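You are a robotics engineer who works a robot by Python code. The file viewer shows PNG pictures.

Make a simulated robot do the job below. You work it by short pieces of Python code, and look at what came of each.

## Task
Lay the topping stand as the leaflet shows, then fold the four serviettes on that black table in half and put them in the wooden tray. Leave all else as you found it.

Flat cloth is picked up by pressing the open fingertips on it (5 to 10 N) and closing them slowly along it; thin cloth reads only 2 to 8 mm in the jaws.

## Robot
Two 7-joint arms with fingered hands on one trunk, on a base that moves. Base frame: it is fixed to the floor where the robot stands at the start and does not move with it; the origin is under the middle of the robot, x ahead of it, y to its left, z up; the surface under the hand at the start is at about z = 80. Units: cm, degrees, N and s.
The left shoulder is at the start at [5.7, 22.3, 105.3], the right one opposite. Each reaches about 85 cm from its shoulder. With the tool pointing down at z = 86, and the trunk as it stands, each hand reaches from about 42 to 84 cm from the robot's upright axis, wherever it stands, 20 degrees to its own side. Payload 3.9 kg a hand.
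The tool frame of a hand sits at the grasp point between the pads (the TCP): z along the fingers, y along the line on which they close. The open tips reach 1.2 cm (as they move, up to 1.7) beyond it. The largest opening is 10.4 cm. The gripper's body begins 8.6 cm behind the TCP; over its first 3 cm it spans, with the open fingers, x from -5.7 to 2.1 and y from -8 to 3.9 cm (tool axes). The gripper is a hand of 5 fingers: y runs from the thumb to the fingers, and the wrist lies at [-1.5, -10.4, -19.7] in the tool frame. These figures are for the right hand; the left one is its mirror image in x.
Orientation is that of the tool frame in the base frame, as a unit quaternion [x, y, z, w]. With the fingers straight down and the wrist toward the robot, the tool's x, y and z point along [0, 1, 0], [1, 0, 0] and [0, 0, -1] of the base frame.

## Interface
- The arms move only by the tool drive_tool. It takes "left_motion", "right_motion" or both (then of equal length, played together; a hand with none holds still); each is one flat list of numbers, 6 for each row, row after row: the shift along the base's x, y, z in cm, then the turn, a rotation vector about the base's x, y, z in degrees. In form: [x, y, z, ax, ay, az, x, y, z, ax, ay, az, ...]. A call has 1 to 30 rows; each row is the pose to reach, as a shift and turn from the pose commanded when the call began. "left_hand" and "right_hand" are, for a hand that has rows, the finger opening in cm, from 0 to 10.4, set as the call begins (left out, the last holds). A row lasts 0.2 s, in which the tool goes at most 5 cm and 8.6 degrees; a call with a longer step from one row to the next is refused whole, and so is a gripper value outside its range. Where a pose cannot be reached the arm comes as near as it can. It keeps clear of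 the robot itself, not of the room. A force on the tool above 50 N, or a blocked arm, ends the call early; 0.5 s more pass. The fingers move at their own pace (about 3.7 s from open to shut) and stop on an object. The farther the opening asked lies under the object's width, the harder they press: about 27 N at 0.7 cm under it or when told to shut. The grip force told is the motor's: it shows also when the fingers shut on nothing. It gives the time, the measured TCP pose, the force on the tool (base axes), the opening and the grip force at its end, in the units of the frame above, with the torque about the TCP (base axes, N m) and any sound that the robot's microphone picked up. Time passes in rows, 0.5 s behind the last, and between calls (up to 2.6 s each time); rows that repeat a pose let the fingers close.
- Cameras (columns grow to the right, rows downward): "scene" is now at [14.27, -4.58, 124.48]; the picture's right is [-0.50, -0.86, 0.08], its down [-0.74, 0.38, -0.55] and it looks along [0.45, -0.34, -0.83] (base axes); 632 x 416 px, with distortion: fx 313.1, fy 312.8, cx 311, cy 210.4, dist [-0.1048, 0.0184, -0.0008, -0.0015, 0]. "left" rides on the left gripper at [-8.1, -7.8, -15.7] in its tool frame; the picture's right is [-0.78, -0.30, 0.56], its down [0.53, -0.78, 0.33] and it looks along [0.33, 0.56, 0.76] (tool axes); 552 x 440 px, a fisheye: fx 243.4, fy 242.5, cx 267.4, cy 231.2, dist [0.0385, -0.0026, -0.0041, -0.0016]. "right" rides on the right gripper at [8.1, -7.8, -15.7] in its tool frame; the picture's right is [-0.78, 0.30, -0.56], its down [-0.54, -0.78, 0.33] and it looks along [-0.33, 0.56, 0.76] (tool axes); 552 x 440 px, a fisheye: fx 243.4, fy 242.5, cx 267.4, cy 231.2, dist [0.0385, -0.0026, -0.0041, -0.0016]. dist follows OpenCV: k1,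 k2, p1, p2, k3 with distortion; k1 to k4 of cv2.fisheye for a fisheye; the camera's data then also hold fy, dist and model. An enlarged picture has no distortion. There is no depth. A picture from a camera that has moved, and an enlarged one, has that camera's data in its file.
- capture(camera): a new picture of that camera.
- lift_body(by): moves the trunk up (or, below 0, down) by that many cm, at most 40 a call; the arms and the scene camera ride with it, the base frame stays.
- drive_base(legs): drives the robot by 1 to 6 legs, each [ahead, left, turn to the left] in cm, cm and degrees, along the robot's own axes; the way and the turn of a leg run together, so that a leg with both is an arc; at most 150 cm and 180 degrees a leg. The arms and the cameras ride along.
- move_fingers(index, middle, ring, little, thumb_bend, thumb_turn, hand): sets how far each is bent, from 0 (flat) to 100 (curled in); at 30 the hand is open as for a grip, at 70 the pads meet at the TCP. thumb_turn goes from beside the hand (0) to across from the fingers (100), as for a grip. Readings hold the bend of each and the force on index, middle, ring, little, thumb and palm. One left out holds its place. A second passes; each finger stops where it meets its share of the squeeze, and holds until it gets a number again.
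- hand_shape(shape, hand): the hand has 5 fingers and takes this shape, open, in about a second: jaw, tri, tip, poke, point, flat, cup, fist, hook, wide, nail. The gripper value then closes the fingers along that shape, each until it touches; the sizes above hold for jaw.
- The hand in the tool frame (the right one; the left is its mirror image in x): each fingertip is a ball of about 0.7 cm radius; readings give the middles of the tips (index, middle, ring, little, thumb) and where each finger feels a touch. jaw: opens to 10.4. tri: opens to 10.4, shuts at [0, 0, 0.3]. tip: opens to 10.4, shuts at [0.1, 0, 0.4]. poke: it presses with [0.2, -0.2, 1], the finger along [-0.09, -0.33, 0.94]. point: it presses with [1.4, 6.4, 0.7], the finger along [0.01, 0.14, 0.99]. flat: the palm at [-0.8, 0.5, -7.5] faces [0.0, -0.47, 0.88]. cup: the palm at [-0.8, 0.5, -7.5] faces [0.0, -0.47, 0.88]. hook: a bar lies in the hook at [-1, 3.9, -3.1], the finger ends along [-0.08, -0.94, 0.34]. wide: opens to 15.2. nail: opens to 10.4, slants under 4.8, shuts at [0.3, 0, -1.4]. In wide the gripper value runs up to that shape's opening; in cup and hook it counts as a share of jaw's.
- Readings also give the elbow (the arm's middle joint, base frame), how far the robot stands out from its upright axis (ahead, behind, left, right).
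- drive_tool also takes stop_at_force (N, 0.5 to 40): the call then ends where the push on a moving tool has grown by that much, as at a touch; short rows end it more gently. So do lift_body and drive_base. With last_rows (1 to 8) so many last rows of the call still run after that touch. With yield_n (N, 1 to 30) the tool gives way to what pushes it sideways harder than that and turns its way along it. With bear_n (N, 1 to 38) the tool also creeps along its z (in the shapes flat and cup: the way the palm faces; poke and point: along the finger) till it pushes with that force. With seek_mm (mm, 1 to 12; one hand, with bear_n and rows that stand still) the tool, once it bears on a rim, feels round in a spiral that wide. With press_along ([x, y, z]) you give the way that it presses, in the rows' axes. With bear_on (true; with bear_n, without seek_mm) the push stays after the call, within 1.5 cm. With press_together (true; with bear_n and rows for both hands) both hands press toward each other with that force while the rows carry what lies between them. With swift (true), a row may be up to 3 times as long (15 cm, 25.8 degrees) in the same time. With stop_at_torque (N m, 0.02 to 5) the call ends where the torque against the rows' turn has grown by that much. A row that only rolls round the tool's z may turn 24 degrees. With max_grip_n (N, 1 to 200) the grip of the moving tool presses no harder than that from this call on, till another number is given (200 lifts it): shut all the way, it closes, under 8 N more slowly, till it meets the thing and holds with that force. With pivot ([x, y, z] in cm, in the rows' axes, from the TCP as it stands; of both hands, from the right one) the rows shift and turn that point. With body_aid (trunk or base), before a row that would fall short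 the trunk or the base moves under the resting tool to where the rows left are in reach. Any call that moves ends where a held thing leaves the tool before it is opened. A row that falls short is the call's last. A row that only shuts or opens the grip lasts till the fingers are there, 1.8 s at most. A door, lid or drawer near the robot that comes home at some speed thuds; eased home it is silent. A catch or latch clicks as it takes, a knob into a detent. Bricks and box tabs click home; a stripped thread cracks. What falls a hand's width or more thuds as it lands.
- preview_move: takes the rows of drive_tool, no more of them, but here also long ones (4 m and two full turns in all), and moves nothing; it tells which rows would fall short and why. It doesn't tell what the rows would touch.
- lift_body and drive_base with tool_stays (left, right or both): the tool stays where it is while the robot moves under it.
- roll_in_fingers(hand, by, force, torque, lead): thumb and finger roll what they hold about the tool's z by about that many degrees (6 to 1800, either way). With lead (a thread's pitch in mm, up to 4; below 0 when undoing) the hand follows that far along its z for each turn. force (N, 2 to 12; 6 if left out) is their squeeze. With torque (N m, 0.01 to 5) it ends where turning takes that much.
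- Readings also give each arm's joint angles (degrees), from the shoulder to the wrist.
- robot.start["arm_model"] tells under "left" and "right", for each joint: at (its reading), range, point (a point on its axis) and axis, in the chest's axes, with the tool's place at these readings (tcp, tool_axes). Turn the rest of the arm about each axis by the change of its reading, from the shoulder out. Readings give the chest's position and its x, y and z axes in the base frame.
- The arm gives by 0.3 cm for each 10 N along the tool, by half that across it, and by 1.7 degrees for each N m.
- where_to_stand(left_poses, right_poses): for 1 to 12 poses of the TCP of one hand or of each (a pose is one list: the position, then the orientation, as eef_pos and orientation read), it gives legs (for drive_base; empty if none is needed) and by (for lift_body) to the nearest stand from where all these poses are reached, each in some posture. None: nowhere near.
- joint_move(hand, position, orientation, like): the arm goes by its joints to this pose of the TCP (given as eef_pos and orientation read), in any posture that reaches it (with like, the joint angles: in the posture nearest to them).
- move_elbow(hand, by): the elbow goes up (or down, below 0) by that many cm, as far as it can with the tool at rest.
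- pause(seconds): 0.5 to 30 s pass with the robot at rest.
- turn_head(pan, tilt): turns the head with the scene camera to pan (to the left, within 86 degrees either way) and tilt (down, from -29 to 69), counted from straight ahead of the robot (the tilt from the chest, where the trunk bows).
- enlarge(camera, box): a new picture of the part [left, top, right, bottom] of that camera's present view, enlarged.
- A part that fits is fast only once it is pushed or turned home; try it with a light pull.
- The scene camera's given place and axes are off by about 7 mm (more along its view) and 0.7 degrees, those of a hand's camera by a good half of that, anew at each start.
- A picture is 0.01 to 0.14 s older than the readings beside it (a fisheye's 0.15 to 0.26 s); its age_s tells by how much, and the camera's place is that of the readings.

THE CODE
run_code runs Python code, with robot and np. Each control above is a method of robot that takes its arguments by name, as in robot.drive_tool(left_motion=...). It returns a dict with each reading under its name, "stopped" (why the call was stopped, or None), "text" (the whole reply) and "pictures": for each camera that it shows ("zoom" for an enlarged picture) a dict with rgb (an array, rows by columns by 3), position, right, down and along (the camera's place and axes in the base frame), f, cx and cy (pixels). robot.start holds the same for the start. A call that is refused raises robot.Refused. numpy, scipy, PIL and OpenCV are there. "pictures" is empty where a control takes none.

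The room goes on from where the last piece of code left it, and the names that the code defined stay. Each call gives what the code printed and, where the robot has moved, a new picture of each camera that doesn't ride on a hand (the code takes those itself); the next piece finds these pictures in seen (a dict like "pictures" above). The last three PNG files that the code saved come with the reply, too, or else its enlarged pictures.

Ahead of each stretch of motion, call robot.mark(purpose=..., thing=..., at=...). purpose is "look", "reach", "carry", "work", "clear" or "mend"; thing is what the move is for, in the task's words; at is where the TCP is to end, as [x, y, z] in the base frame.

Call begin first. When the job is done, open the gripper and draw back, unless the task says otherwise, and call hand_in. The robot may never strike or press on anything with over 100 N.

Request:
begin()

```text
The code runs in /workdir/runs/start0.
clock: 0.0
left_eef_pos: [49.72, -8.18, 102.58]
left_orientation: [0.707, 0.707, 0.0, 0.001]
left_contact_force: [0.0, 0.0, 0.0]
left_wrist_torque: [0.0, 0.0, 0.0]
left_width: 10.37
left_grasp_force: 0.3
left_shape: jaw
left_bend: [30.0, 30.0, 30.0, 30.0, 30.0, 97.0]
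left_finger forces: [0.0, 0.0, 0.0, 0.1, 0.0, 0.0]
left_fingertips: [[-0.57, 5.69, 0.33], [1.1, 5.9, 0.32], [2.91, 5.96, -0.03], [4.33, 5.72, -1.89], [-0.01, -5.87, 0.19]]
left_joint angles: [118.4, 5.0, -80.6, 90.3, 71.9, -97.3, 82.8]
left_elbow: [36.6, 23.2, 116.3]
right_eef_pos: [32.24, -49.55, 97.35]
right_orientation: [0.707, 0.707, 0.001, -0.001]
right_contact_force: [0.0, 0.0, 0.0]
right_wrist_torque: [0.0, 0.0, 0.0]
right_width: 10.37
right_grasp_force: 0.1
right_shape: jaw
right_bend: [30.0, 30.0, 30.0, 30.0, 30.0, 97.0]
right_finger forces: [0.1, 0.0, 0.1, 0.1, 0.1, 0.0]
right_fingertips: [[0.55, 5.79, 0.33], [-1.08, 5.89, 0.41], [-2.78, 5.9, 0.0], [-4.28, 5.67, -1.85], [0.01, -5.87, 0.14]]
right_joint angles: [57.2, 130.5, -47.5, 120.4, 117.5, -46.4, -2.3]
right_elbow: [-8.3, -48.2, 119.8]
trunk travel left (down, up): [-17.7, 21.4]
robot x, y, heading: [0.15, 0.12, -0.1]
stands out: [57.0, 42.0, 29.0, 57.0]
chest position: [1.8, -0.24, 105.9]
chest axes: [[0.9865, 0.0004, -0.164], [0.0, 1.0, 0.0023], [0.164, -0.0023, 0.9865]]
head pan, tilt: [-30.6, 48.0]
at 0 s; pictures: scene
```

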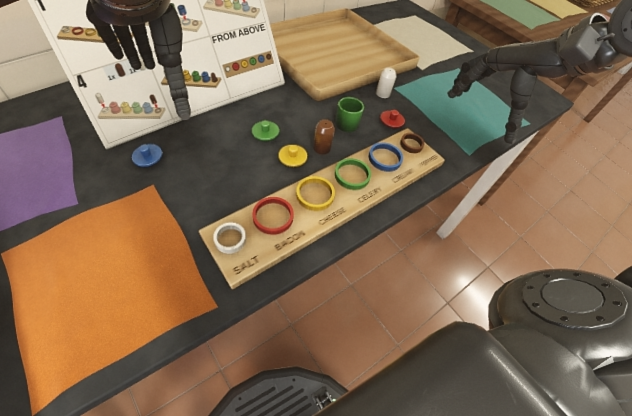

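```python
import numpy as np, cv2
from PIL import Image
print(robot.start.keys())
for k,v in robot.start.items():
    if k not in ('pictures','text'): print(k, v)
p=robot.start['pictures']['scene']
print({k:v for k,v in p.items() if k!='rgb'})
def save(pic,name,scale=1):
    im=Image.fromarray(pic['rgb'] if isinstance(pic,dict) else pic)
    if scale!=1: im=im.resize((int(im.width*scale),int(im.height*scale)),Image.LANCZOS)
    im.save(name)
r=robot.capture(camera='left'); L0=r['pictures']['left']; save(L0,'l.png',2)
r=robot.capture(camera='right'); R0=r['pictures']['right']; save(R0,'r.png',2)
r=robot.enlarge(camera='scene',box=[40,0,300,160]); print(r['pictures'].keys()); Z=r['pictures']['zoom']; save(Z,'z.png')
print({k:v for k,v in Z.items() if k!='rgb'}, Z['rgb'].shape)
```

```text
dict_keys(['stopped', 'text', 'clock', 'left_eef_pos', 'left_orientation', 'left_contact_force', 'left_wrist_torque', 'left_width', 'left_grasp_force', 'left_shape', 'left_bend', 'left_finger forces', 'left_fingertips', 'left_joint angles', 'left_elbow', 'right_eef_pos', 'right_orientation', 'right_contact_force', 'right_wrist_torque', 'right_width', 'right_grasp_force', 'right_shape', 'right_bend', 'right_finger forces', 'right_fingertips', 'right_joint angles', 'right_elbow', 'trunk travel left (down, up)', 'robot x, y, heading', 'stands out', 'chest position', 'chest axes', 'head pan, tilt', 'pictures', 'arm_model'])
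stopped None
clock 0.0
left_eef_pos [49.72, -8.18, 102.58]
left_orientation [0.707, 0.707, 0.0, 0.001]
left_contact_force [0.0, 0.0, 0.0]
left_wrist_torque [0.0, 0.0, 0.0]
left_width 10.37
left_grasp_force 0.3
left_shape jaw
left_bend [30.0, 30.0, 30.0, 30.0, 30.0, 97.0]
left_finger forces [0.0, 0.0, 0.0, 0.1, 0.0, 0.0]
left_fingertips [[-0.57, 5.69, 0.33], [1.1, 5.9, 0.32], [2.91, 5.96, -0.03], [4.33, 5.72, -1.89], [-0.01, -5.87, 0.19]]
left_joint angles [118.4, 5.0, -80.6, 90.3, 71.9, -97.3, 82.8]
left_elbow [36.6, 23.2, 116.3]
right_eef_pos [32.24, -49.55, 97.35]
right_orientation [0.707, 0.707, 0.001, -0.001]
right_contact_force [0.0, 0.0, 0.0]
right_wrist_torque [0.0, 0.0, 0.0]
right_width 10.37
right_grasp_force 0.1
right_shape jaw
right_bend [30.0, 30.0, 30.0, 30.0, 30.0, 97.0]
right_finger forces [0.1, 0.0, 0.1, 0.1, 0.1, 0.0]
right_fingertips [[0.55, 5.79, 0.33], [-1.08, 5.89, 0.41], [-2.78, 5.9, 0.0], [-4.28, 5.67, -1.85], [0.01, -5.87, 0.14]]
right_joint angles [57.2, 130.5, -47.5, 120.4, 117.5, -46.4, -2.3]
right_elbow [-8.3, -48.2, 119.8]
trunk travel left (down, up) [-17.7, 21.4]
robot x, y, heading [0.15, 0.12, -0.1]
stands out [57.0, 42.0, 29.0, 57.0]
chest position [1.8, -0.24, 105.9]
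chest axes [[0.9865, 0.0004, -0.164], [0.0, 1.0, 0.0023], [0.164, -0.0023, 0.9865]]
head pan, tilt [-30.6, 48.0]
arm_model {'left': {'at': [118.4, 5.03, -80.63, 90.34, 71.89, -97.27, 82.77], 'range': [[-66.0, 170.0], [-23.0, 147.0], [-147.0, 147.0], [2.0, 144.0], [-164.0, 164.0], [-115.0, 115.0], [-172.0, 172.0]], 'point': [[3.94, 15.6, 0.02], [3.94, 22.55, 0.0], [12.55, 23.41, 4.66], [32.64, 23.48, 15.91], [34.32, 14.13, 18.64], [34.17, -6.08, 22.41], [38.17, -6.11, 18.63]], 'axis': [[-0.0004, -1.0, 0.0023], [-0.4761, 0.0022, 0.8794], [-0.876, -0.0883, -0.4741], [0.4823, -0.1642, -0.8605], [0.007, 0.983, -0.1837], [-0.6827, -0.1295, -0.7192], [-0.7257, 0.005, 0.688]], 'slides': [False, False, False, False, False, False, False], 'tcp': [47.74, -7.71, 4.7], 'tool_axes': [[0.0012, 1.0, -0.006], [0.9862, -0.0001, 0.1655], [0.1655, -0.0062, -0.9862]]}, 'right': {'at': [57.23, 130.5, -47.54, 120.42, 117.54, -46.44, -2.28], 'range': [[-66.0, 170.0], [-23.0, 147.0], [-147.0, 147.0], [2.0, 144.0], [-164.0, 164.0], [-115.0, 115.0], [-172.0, 172.0]], 'point': [[3.93, -15.11, 0.09], [3.92, -22.06, 0.1], [-1.45, -29.53, 3.57], [-12.31, -47.9, 12.2], [-2.74, -49.97, 13.56], [17.79, -50.55, 14.6], [21.77, -50.57, 10.81]], 'axis': [[-0.0004, -1.0, 0.0023], [-0.5409, -0.0017, -0.8411], [-0.5466, -0.7594, 0.353], [-0.0326, 0.4405, 0.8972], [0.9983, -0.0285, 0.0503], [-0.0272, -0.9993, -0.0258], [0.7248, -0.0019, -0.6889]], 'slides': [False, False, False, False, False, False, False], 'tcp': [31.33, -49.11, -3.15], 'tool_axes': [[-0.0002, 1.0, -0.003], [0.9864, 0.0007, 0.1643], [0.1643, -0.003, -0.9864]]}}
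{'position': array([ 14.27,  -4.58, 124.48]), 'right': array([-0.5018, -0.8612,  0.0814]), 'down': array([-0.7406,  0.3791, -0.5548]), 'along': array([ 0.4469, -0.3387, -0.828 ]), 'f': 313.1, 'cx': 311.0, 'cy': 210.4, 'fy': 312.8, 'dist': array([-0.1048,  0.0184, -0.0008, -0.0015,  0.    ]), 'model': 'radial', 'age_s': 0.021}
dict_keys(['zoom'])
{'position': array([ 14.27,  -4.58, 124.48]), 'right': array([-0.5018, -0.8612,  0.0814]), 'down': array([-0.7406,  0.3791, -0.5548]), 'along': array([ 0.4469, -0.3387, -0.828 ]), 'f': 674.0, 'cx': 655.6, 'cy': 516.8, 'age_s': 0.021} (415, 632, 3)
at 0 s; pictures: l.png, r.png, z.png
```

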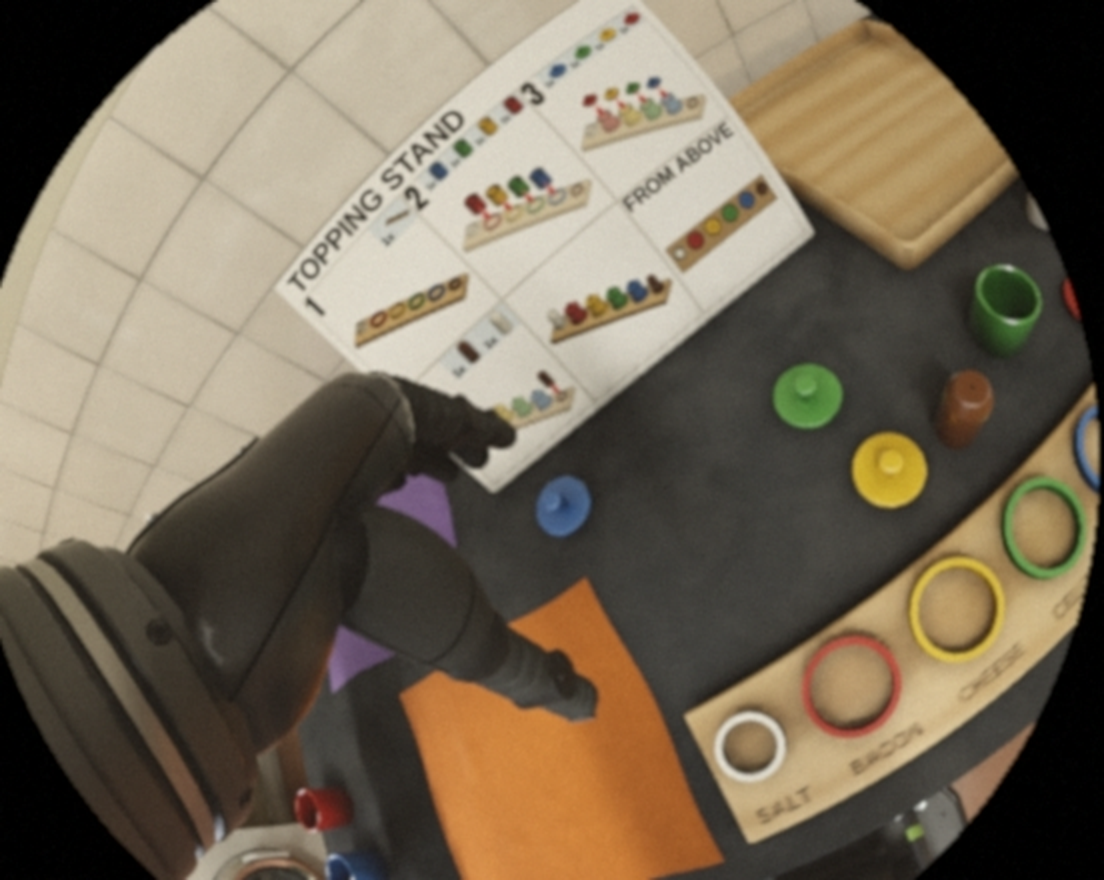

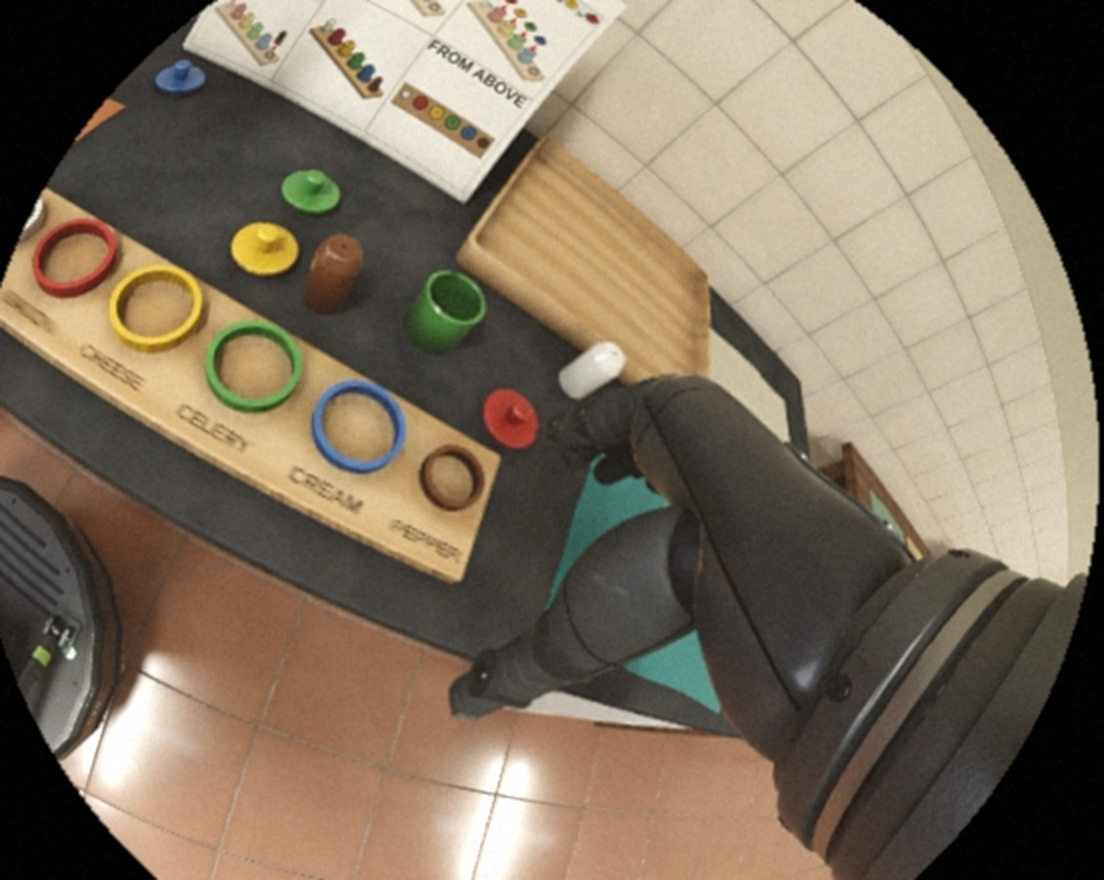

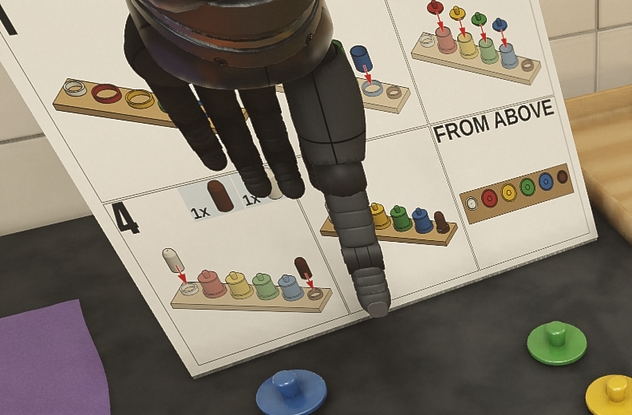

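```python
r=robot.enlarge(camera='left',box=[130,0,330,180]); save(r['pictures']['zoom'],'z1.png',2)
r=robot.enlarge(camera='left',box=[240,0,420,180]); save(r['pictures']['zoom'],'z2.png',2)
r=robot.enlarge(camera='left',box=[80,330,240,440]); save(r['pictures']['zoom'],'z3.png',1.5)
```

```text
at 0 s; pictures: z1.png, z2.png, z3.png
```

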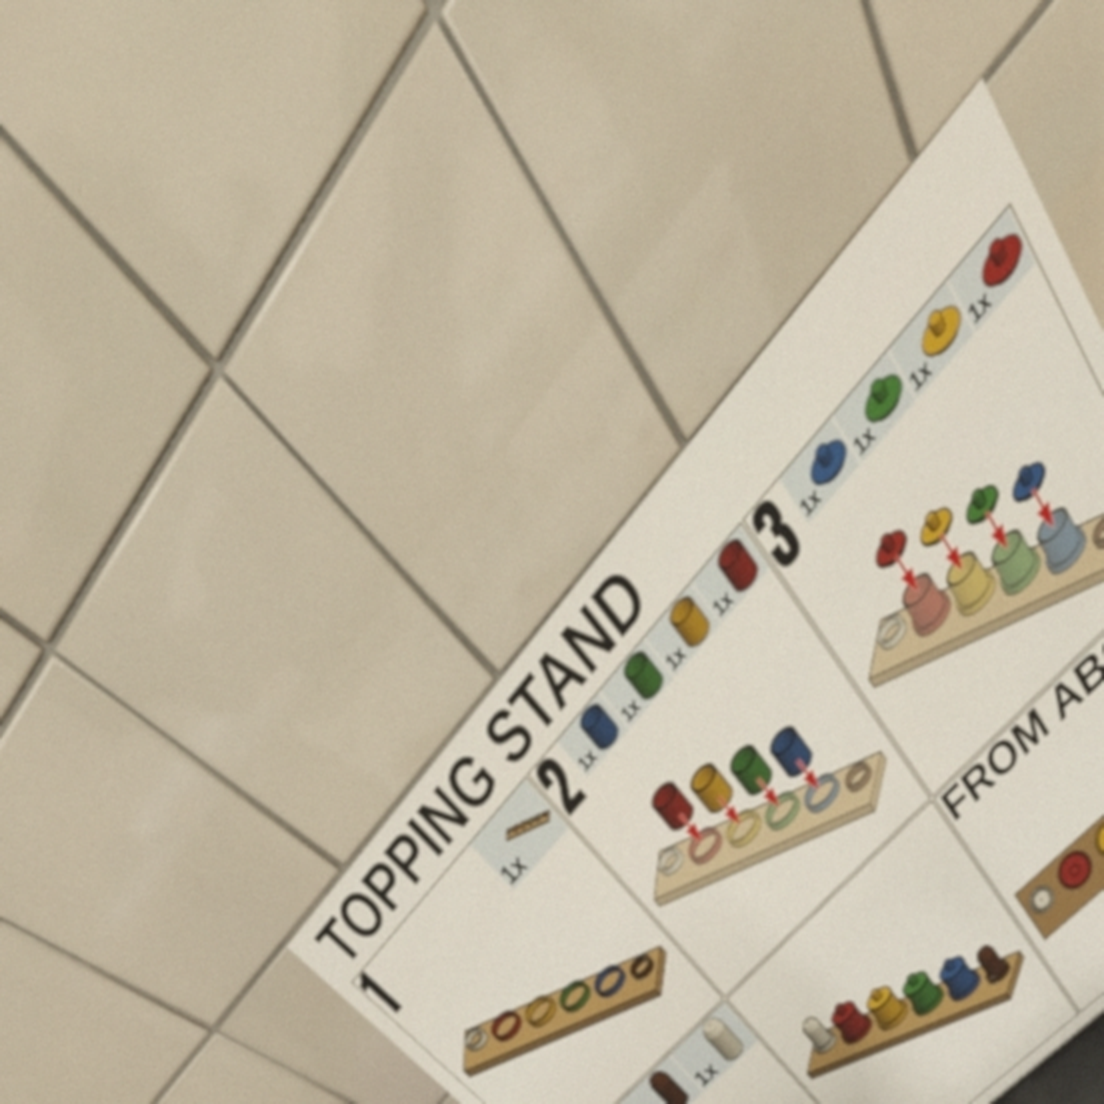

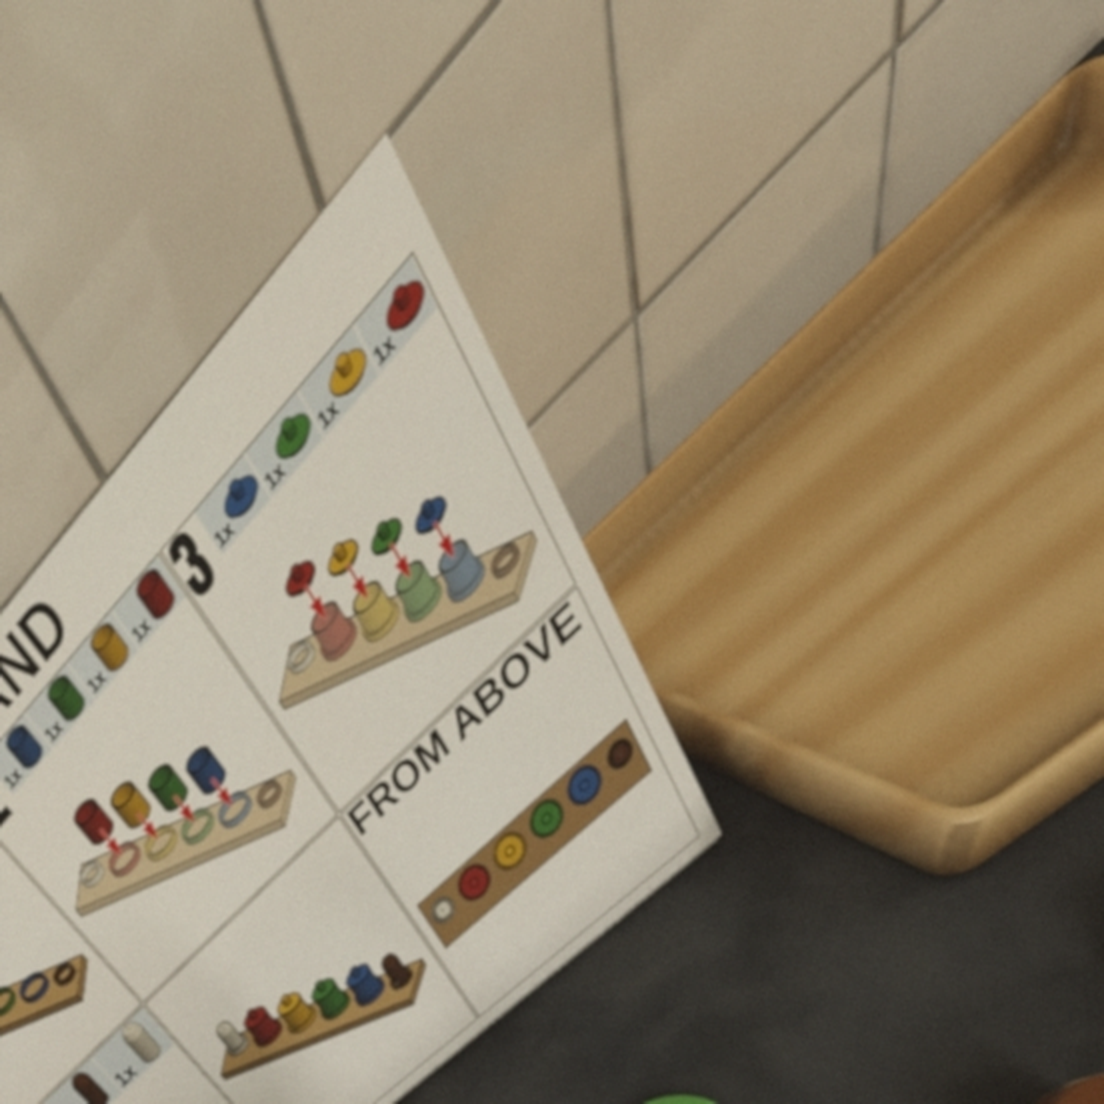

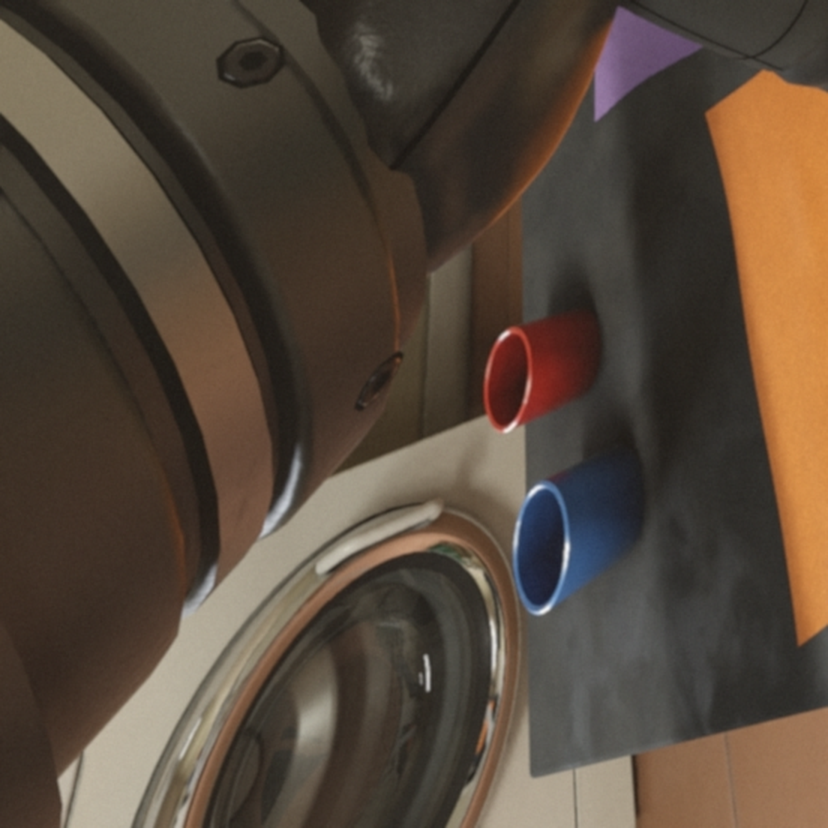

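```python
S0=robot.capture(camera='scene')['pictures']['scene']; save(S0,'s0.png',2)
robot.mark(purpose='look',thing='the left part of the table, the yellow cup',at=[49.7,-8.2,102.6])
r=robot.turn_head(pan=32,tilt=42); print(r['text'])
S1=robot.capture(camera='scene')['pictures']['scene']; save(S1,'s1.png',2)
```

```text
clock: 1.7
left_eef_pos: [49.74, -8.15, 102.59]
left_orientation: [0.707, 0.707, 0.0, 0.0]
left_contact_force: [-0.1, 0.0, -0.1]
left_wrist_torque: [0.0, -0.01, 0.0]
left_width: 10.37
left_grasp_force: 0.1
left_shape: jaw
left_bend: [30.0, 30.0, 30.0, 30.0, 30.0, 97.0]
left_finger forces: [0.0, 0.1, 0.0, 0.0, 0.0, 0.0]
left_fingertips: [[-0.57, 5.69, 0.33], [1.1, 5.9, 0.32], [2.91, 5.96, -0.03], [4.33, 5.72, -1.89], [-0.01, -5.87, 0.19]]
left_joint angles: [118.4, 5.0, -80.6, 90.3, 71.9, -97.3, 82.7]
left_elbow: [36.6, 23.2, 116.3]
right_eef_pos: [32.26, -49.52, 97.32]
right_orientation: [0.707, 0.707, 0.001, -0.001]
right_contact_force: [0.0, 0.1, -0.2]
right_wrist_torque: [-0.01, -0.02, -0.01]
right_width: 10.37
right_grasp_force: 0.1
right_shape: jaw
right_bend: [30.0, 30.0, 30.0, 30.0, 30.0, 97.0]
right_finger forces: [0.0, 0.0, 0.0, 0.0, 0.0, 0.0]
right_fingertips: [[0.55, 5.79, 0.33], [-1.08, 5.89, 0.41], [-2.78, 5.9, 0.0], [-4.28, 5.67, -1.85], [0.01, -5.87, 0.14]]
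right_joint angles: [57.2, 130.5, -47.5, 120.4, 117.5, -46.4, -2.2]
right_elbow: [-8.3, -48.2, 119.8]
trunk travel left (down, up): [-17.7, 21.4]
robot x, y, heading: [0.15, 0.12, -0.1]
stands out: [57.0, 42.0, 29.0, 57.0]
chest position: [1.8, -0.24, 105.9]
chest axes: [[0.9865, 0.0004, -0.164], [0.0, 1.0, 0.0022], [0.164, -0.0022, 0.9865]]
head pan, tilt: [32.0, 42.1]
at 2 s; pictures: scene, s0.png, s1.png
```

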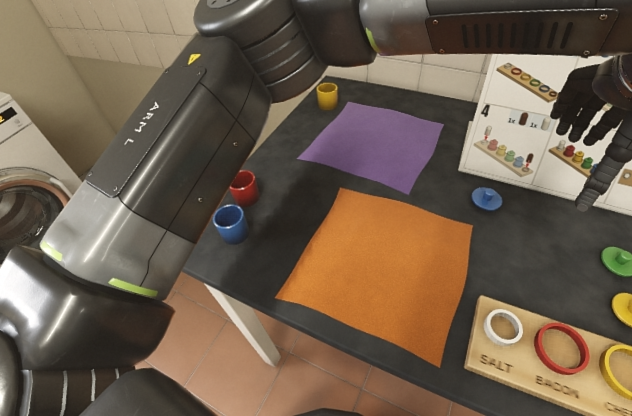

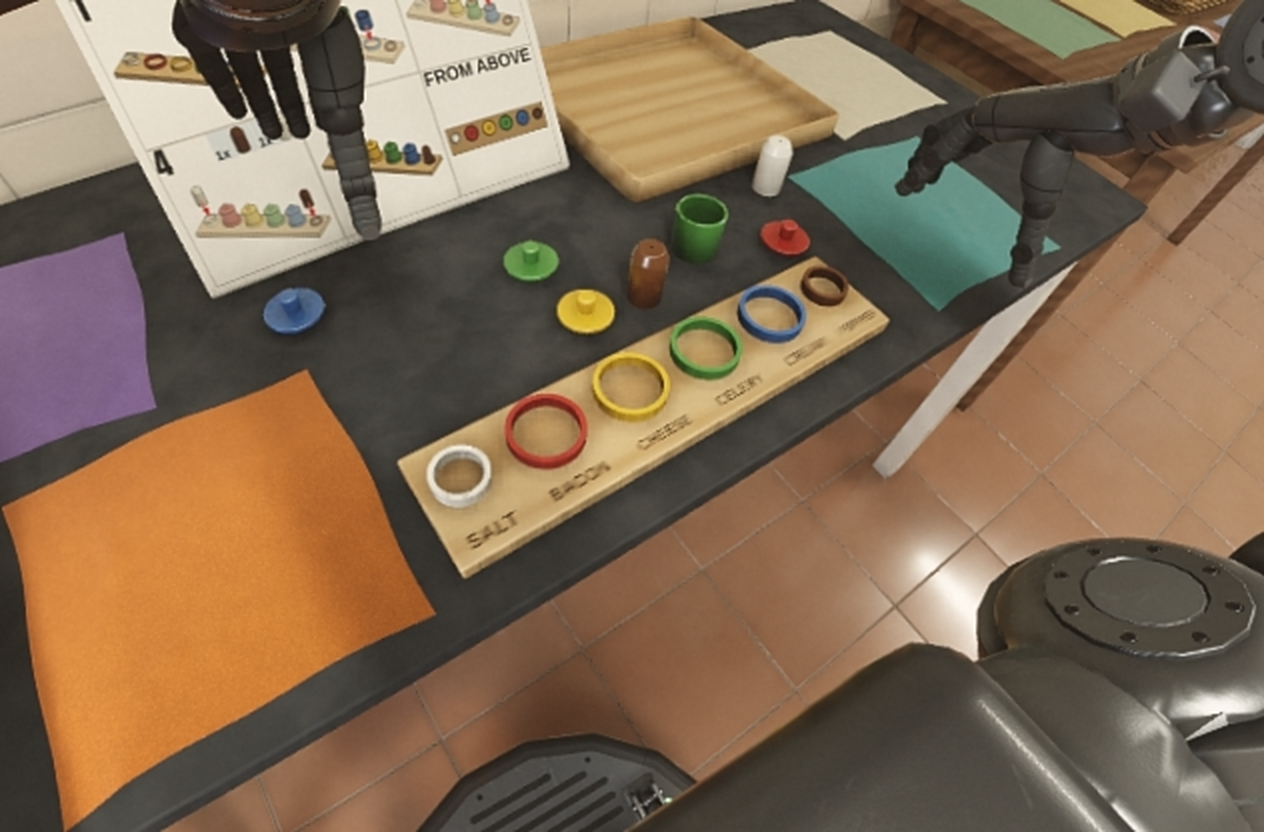

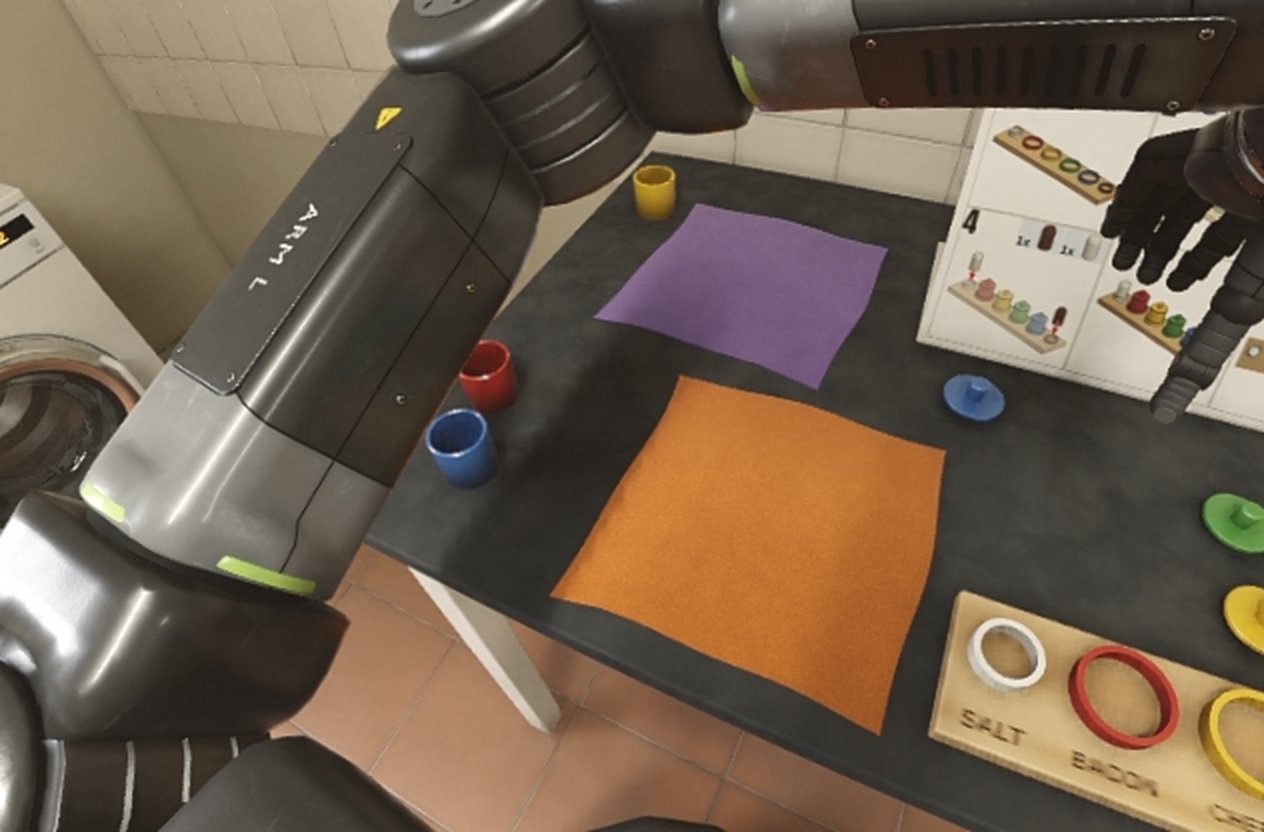

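```python
from scipy.spatial.transform import Rotation as Rot
from scipy.optimize import least_squares
def Rcam(p): return np.stack([p['right'],p['down'],p['along']],1).astype(float)
def K(p): return np.array([[p['f'],0,p['cx']],[0,p.get('fy',p['f']),p['cy']],[0,0,1.]])
def ray(p,u,v):
    pt=np.array([[[u,v]]],float)
    if 'dist' in p and p.get('dist') is not None:
        if p['model']=='radial':
            n=cv2.undistortPointsIter(pt,K(p),np.array(p['dist'],float),None,None,(3,100,1e-9))[0,0]
            d=np.array([n[0],n[1],1])
        else:
            x=(u-p['cx'])/p['f']; y=(v-p['cy'])/p['fy']; rd=np.hypot(x,y); th=rd; k=p['dist']
            for i in range(30):
                f=th*(1+k[0]*th**2+k[1]*th**4+k[2]*th**6+k[3]*th**8)-rd
                df=1+3*k[0]*th**2+5*k[1]*th**4+7*k[2]*th**6+9*k[3]*th**8
                th-=f/df
            d=np.array([x/max(rd,1e-9)*np.sin(th),y/max(rd,1e-9)*np.sin(th),np.cos(th)])
    else:
        d=np.array([(u-p['cx'])/p['f'],(v-p['cy'])/p['f'],1])
    d=Rcam(p)@d
    return np.array(p['position'],float),d/np.linalg.norm(d)
def onz(p,u,v,z):
    o,d=ray(p,u,v); return o+d*(z-o[2])/d[2]
def proj(p,P):
    P=np.atleast_2d(np.array(P,float)); c=(P-np.array(p['position']))@Rcam(p)
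    if 'dist' in p and p.get('dist') is not None:
        k=p['dist']
        if p['model']=='radial':
            x=c[:,0]/c[:,2]; y=c[:,1]/c[:,2]; r2=x*x+y*y
            s=1+k[0]*r2+k[1]*r2**2+k[4]*r2**3
            xd=x*s+2*k[2]*x*y+k[3]*(r2+2*x*x); yd=y*s+k[2]*(r2+2*y*y)+2*k[3]*x*y
        else:
            r=np.hypot(c[:,0],c[:,1]); th=np.arctan2(r,c[:,2]); td=th*(1+k[0]*th**2+k[1]*th**4+k[2]*th**6+k[3]*th**8)
            xd=c[:,0]/np.maximum(r,1e-9)*td; yd=c[:,1]/np.maximum(r,1e-9)*td
        return np.stack([xd*p['f']+p['cx'],yd*p['fy']+p['cy']],1)
    return np.stack([c[:,0]/c[:,2]*p['f']+p['cx'],c[:,1]/c[:,2]*p['f']+p['cy']],1)
def tri(obs):
    A=np.zeros((3,3)); b=np.zeros(3); rs=[]
    for p,u,v in obs:
        o,d=ray(p,u,v); M=np.eye(3)-np.outer(d,d); A+=M; b+=M@o; rs.append((o,M))
    X=np.linalg.solve(A,b)
    return X,[round(float(np.linalg.norm(M@(X-o))),2) for o,M in rs]
def ortho(p,x0,x1,y0,y1,z,res=10,grid=5):
    # top view: up = +x, left = +y
    xs=np.arange(x1,x0,-1/res); ys=np.arange(y1,y0,-1/res)
    X,Y=np.meshgrid(xs,ys,indexing='ij'); P=np.stack([X.ravel(),Y.ravel(),np.full(X.size,z)],1)
    uv=proj(p,P).astype(np.float32)
    c=(P-np.array(p['position']))@Rcam(p)
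    ang=np.degrees(np.arctan2(np.hypot(c[:,0],c[:,1]),c[:,2]))
    uv[ang>(75 if p.get('model')!='radial' else 58)]=-10
    im=cv2.remap(p['rgb'],uv[:,0].reshape(X.shape),uv[:,1].reshape(X.shape),cv2.INTER_CUBIC)
    im=np.ascontiguousarray(im)
    if grid:
        ov=im.copy()
        for gx in np.arange(np.ceil(x0/grid)*grid,x1,grid):
            r=int(round((x1-gx)*res)); cv2.line(ov,(0,r),(im.shape[1],r),(255,255,255),1)
        for gy in np.arange(np.ceil(y0/grid)*grid,y1,grid):
            c_=int(round((y1-gy)*res)); cv2.line(ov,(c_,0),(c_,im.shape[0]),(255,255,255),1)
        im=cv2.addWeighted(ov,0.3,im,0.7,0)
        for gx in np.arange(np.ceil(x0/grid)*grid,x1,grid):
            r=int(round((x1-gx)*res)); cv2.putText(im,'%g'%gx,(2,r-2),0,0.4,(0,255,255),1)
        for gy in np.arange(np.ceil(y0/grid)*grid,y1,grid):
            c_=int(round((y1-gy)*res)); cv2.putText(im,'%g'%gy,(c_+2,12),0,0.4,(0,255,255),1)
    return im
np.set_printoptions(precision=2,suppress=True)
ZL={}
ZL['cups']=robot.enlarge(camera='scene',box=[180,155,300,255])['pictures']['zoom']; save(ZL['cups'],'z1.png',1.5)
ZL['yel']=robot.enlarge(camera='scene',box=[280,65,380,130])['pictures']['zoom']; save(ZL['yel'],'z2.png',1.5)
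ZL['rings']=robot.enlarge(camera='scene',box=[460,270,632,400])['pictures']['zoom']; save(ZL['rings'],'z3.png',1.5)
for k in ZL: print(ZL[k]['rgb'].shape)
# rough triangulation of corners
print('stand far-left top', tri([(S0,398/2,463/2),(S1,960/2,592/2),(L0,685/2,714/2)]))
print('orange far right', tri([(S0,307/2,369/2),(S1,945/2,451/2),(L0,586/2,577/2)]))
print('orange near right', tri([(S0,435/2,613/2),(S1,880/2,735/2),(L0,724/2,861/2)]))
print('stand far right top', tri([(S0,816/2,258/2),(R0,500/2,455/2)]))
print('leaflet bl',tri([(S0,213/2,297/2),(S1,918/2,340/2),(L0,493/2,492/2),(R0,184/2,48/2)]))
print('leaflet br',tri([(S0,569/2,167/2),(L0,815/2,233/2),(R0,466/2,203/2)]))
```

```text
(415, 632, 3)
(415, 632, 3)
(415, 632, 3)
stand far-left top (array([42.1 , -4.17, 80.98]), [0.5, 0.44, 0.1])
orange far right (array([56.68,  0.01, 78.86]), [0.55, 0.4, 0.21])
orange near right (array([29.85, -2.36, 80.14]), [0.5, 0.52, 0.19])
stand far right top (array([ 46.92, -52.46,  80.36]), [0.02, 0.02])
leaflet bl (array([69.53,  6.02, 79.81]), [0.62, 0.62, 0.43, 0.43])
leaflet br (array([ 73.65, -36.29,  79.77]), [0.56, 0.53, 0.19])
at 2 s; pictures: z1.png, z2.png, z3.png
```

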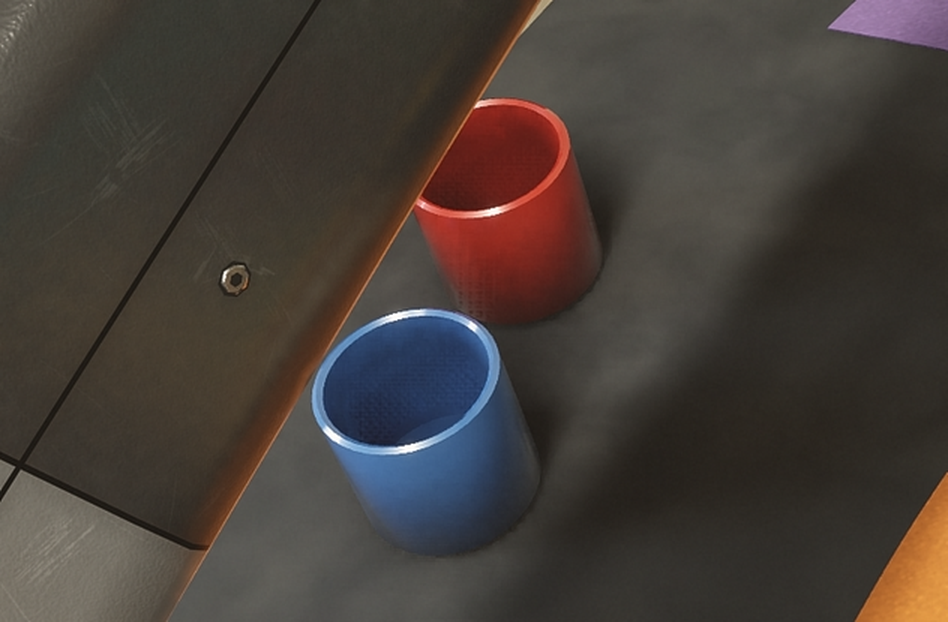

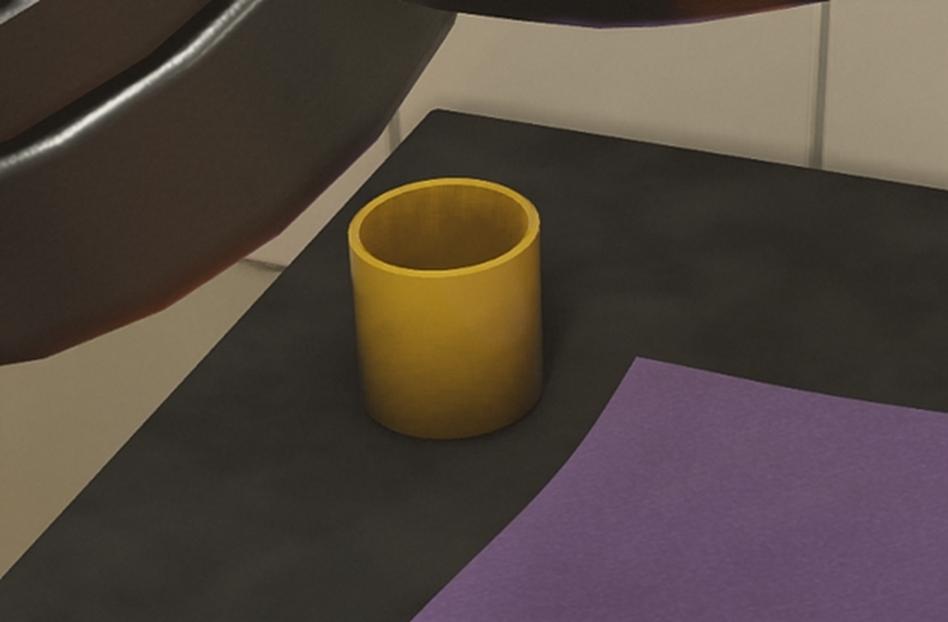

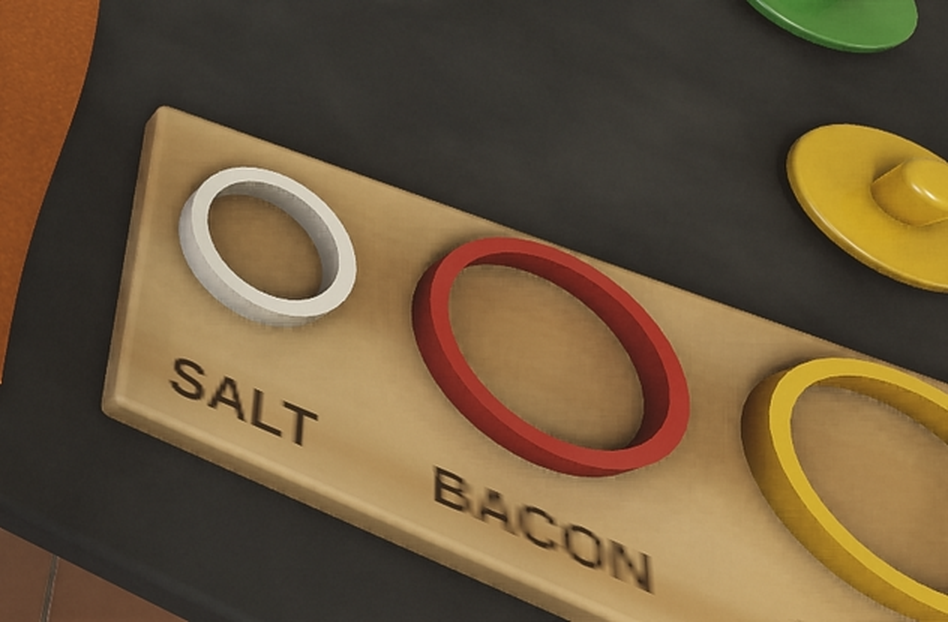

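```python
save(ortho(S1,20,95,-20,65,79.7,res=12),'o1.png')
save(ortho(S0,20,105,-125,20,79.7,res=9),'o0.png')
save(np.vstack([ortho(L0,20,95,-80,30,79.7,res=9),ortho(R0,20,95,-80,30,79.7,res=9)]),'o2.png')
```

```text
at 2 s; pictures: o1.png, o0.png, o2.png
```

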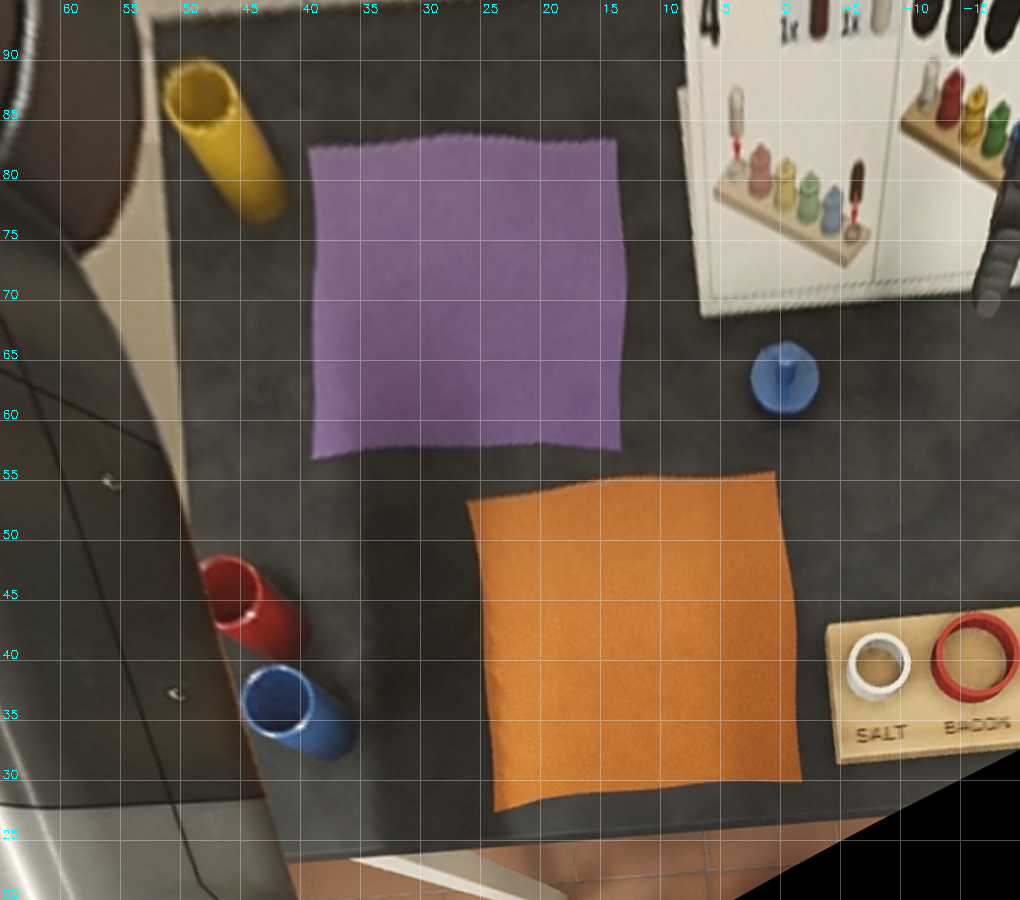

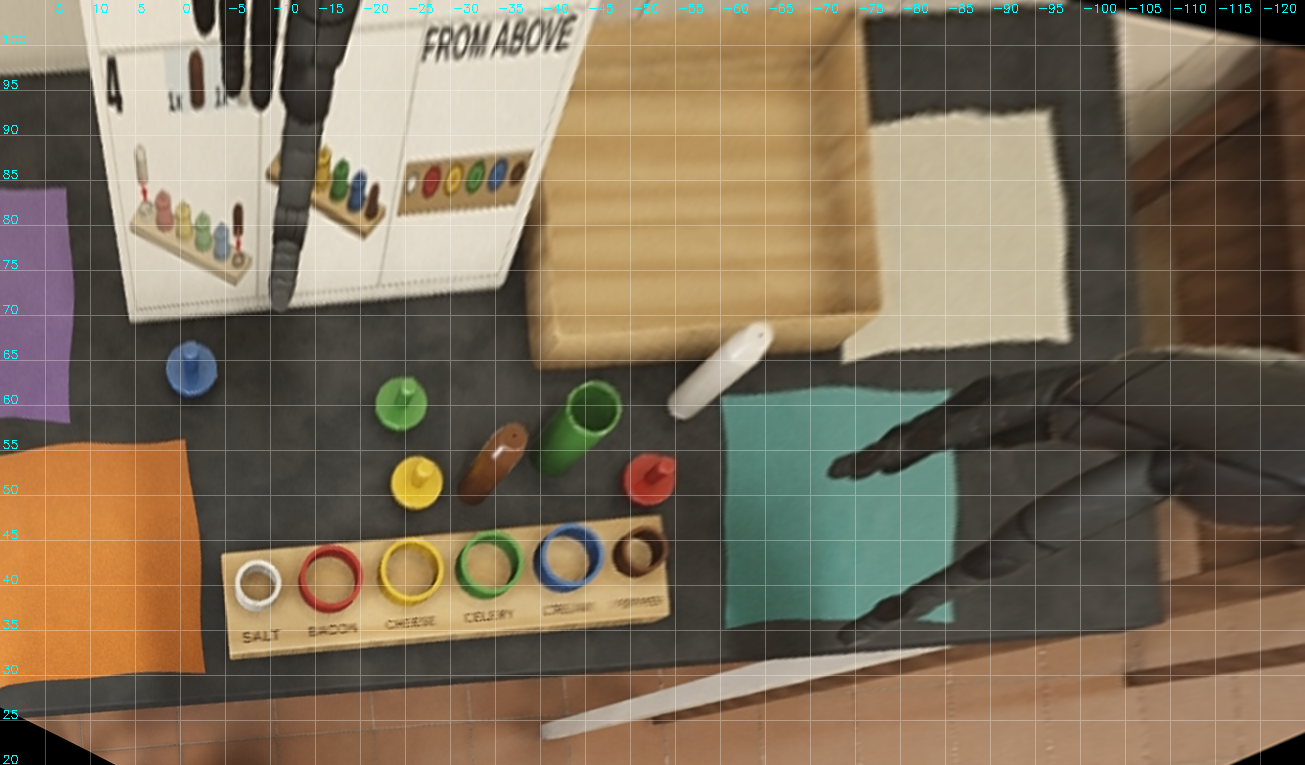

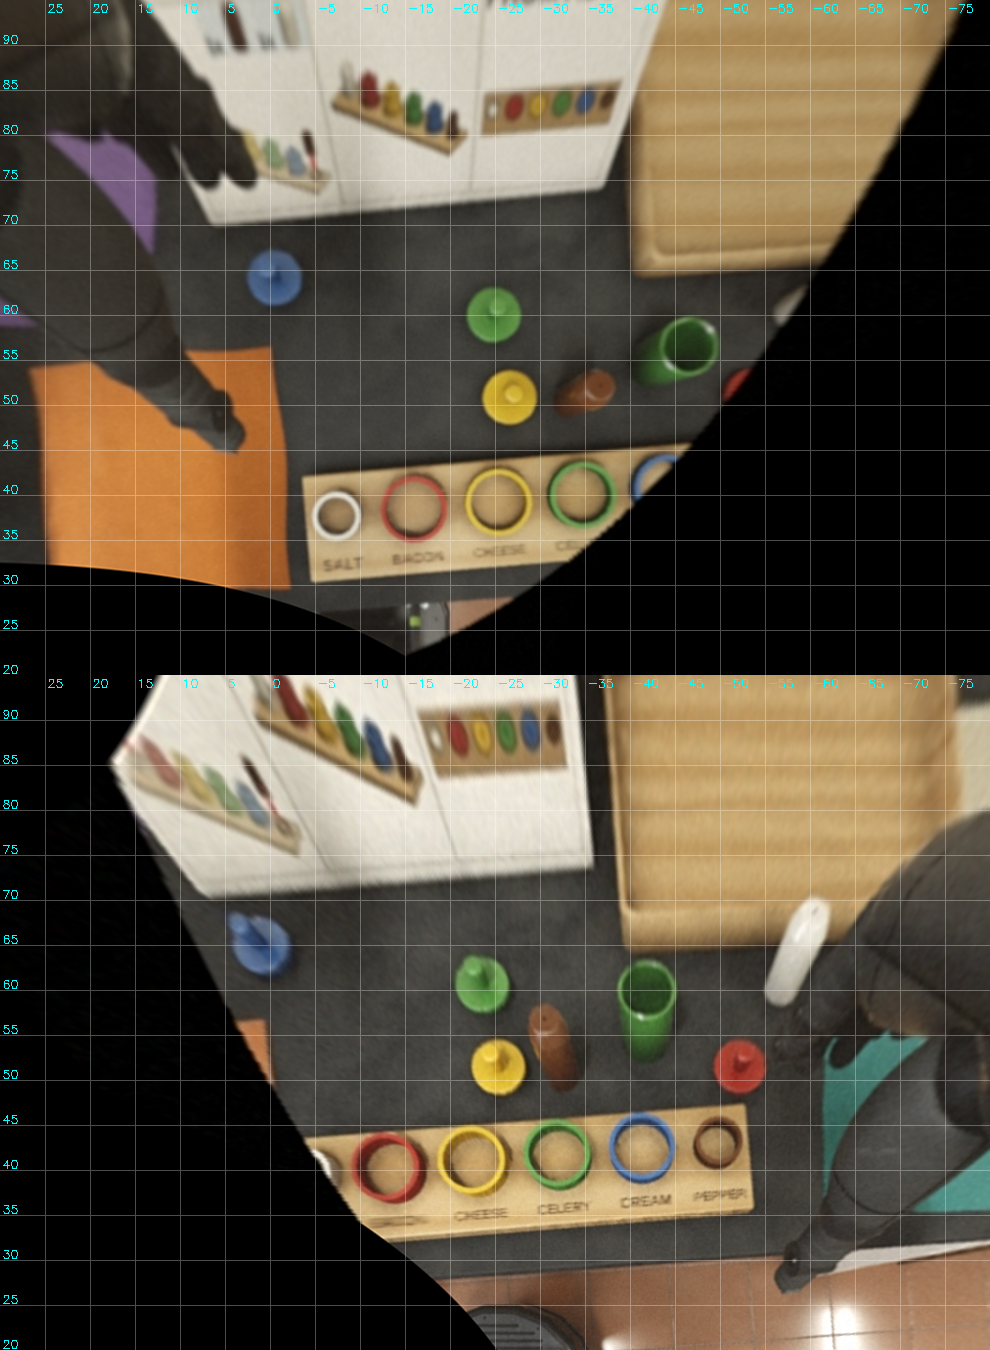

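```python
LAST={}
def cap(cam):
    r=robot.capture(camera=cam); p=r['pictures'][cam]; p['cam']=cam; LAST[cam]=p; return p
SZ={'scene':(632,416),'left':(552,440),'right':(552,440)}
def zoom_at(cam,P,rad,full=None):
    full=full or LAST[cam]
    P=np.array(P,float)
    pts=np.array([P+rad*np.array([a,b,c]) for a,b,c in [(1,0,0),(-1,0,0),(0,1,0),(0,-1,0),(0,0,1),(0,0,-1),(.7,.7,0),(.7,-.7,0),(-.7,.7,0),(-.7,-.7,0)]])
    uv=proj(full,pts); W,H=SZ[cam]
    l,t=uv.min(0); r,b=uv.max(0)
    l=max(0,l); t=max(0,t); r=min(W,r); b=min(H,b)
    z=robot.enlarge(camera=cam,box=[int(l),int(t),int(np.ceil(r)),int(np.ceil(b))])['pictures']['zoom']; z['cam']=cam
    return z
def montage(ims,cols=3,w=420):
    ims=[i['rgb'] if isinstance(i,dict) else i for i in ims]
    ims=[cv2.resize(i,(w,int(i.shape[0]*w/i.shape[1])),interpolation=cv2.INTER_AREA if i.shape[1]>w else cv2.INTER_CUBIC) for i in ims]
    h=max(i.shape[0] for i in ims); rows=(len(ims)+cols-1)//cols
    out=np.zeros((rows*h,cols*w,3),np.uint8)
    for k,i in enumerate(ims): out[(k//cols)*h:(k//cols)*h+i.shape[0],(k%cols)*w:(k%cols+1)*w]=i
    return out
L0=cap('left'); R0=cap('right'); S1=cap('scene')
RING0={'salt':(38.3,-7.8),'red':(39.1,-15.8),'yellow':(39.9,-24.2),'green':(40.7,-32.6),'blue':(41.5,-41),'pepper':(42.2,-49)}
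ZR={}
for n in ['salt','red','yellow','green']: ZR['L0',n]=zoom_at('left',RING0[n]+(81.8,),5)
for n in ['red','yellow','green','blue','pepper']: ZR['R0',n]=zoom_at('right',RING0[n]+(81.8,),5)
for n in ['salt','red']: ZR['S1',n]=zoom_at('scene',RING0[n]+(81.8,),5)
for k,z in ZR.items(): print(k,z['rgb'].shape,z['f'],z['cx'],z['cy'],z['along'],z['position'])
save(montage(list(ZR.values()),4,330),'m.png')
```

```text
('L0', 'salt') (552, 552, 3) 1188.5 -378.1 -573.0 [ 0.56  0.33 -0.76] [ 41.89 -16.3  118.27]
('L0', 'red') (552, 552, 3) 995.2 -559.9 -316.2 [ 0.56  0.33 -0.76] [ 41.89 -16.3  118.27]
('L0', 'yellow') (552, 552, 3) 762.1 -643.3 -64.6 [ 0.56  0.33 -0.76] [ 41.89 -16.3  118.27]
('L0', 'green') (552, 552, 3) 255.5 3.9 3.9 [ 0.56  0.33 -0.76] [ 41.89 -16.3  118.27]
('R0', 'red') (552, 552, 3) 315.1 675.6 675.6 [ 0.56 -0.33 -0.76] [ 24.49 -41.41 112.98]
('R0', 'yellow') (552, 552, 3) 910.5 1217.9 660.7 [ 0.56 -0.33 -0.76] [ 24.49 -41.41 112.98]
('R0', 'green') (552, 552, 3) 1294.8 1153.2 579.9 [ 0.56 -0.33 -0.76] [ 24.49 -41.41 112.98]
('R0', 'blue') (552, 552, 3) 1738.3 968.6 431.7 [ 0.56 -0.33 -0.76] [ 24.49 -41.41 112.98]
('R0', 'pepper') (552, 552, 3) 2059.2 649.0 224.9 [ 0.56 -0.33 -0.76] [ 24.49 -41.41 112.98]
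('S1', 'salt') (415, 632, 3) 1635.3 -771.4 -465.0 [ 0.51  0.39 -0.76] [ 14.76   4.46 125.32]
('S1', 'red') (415, 632, 3) 1444.1 -993.1 -517.4 [ 0.51  0.39 -0.76] [ 14.76   4.46 125.32]
at 2 s; pictures: m.png
```

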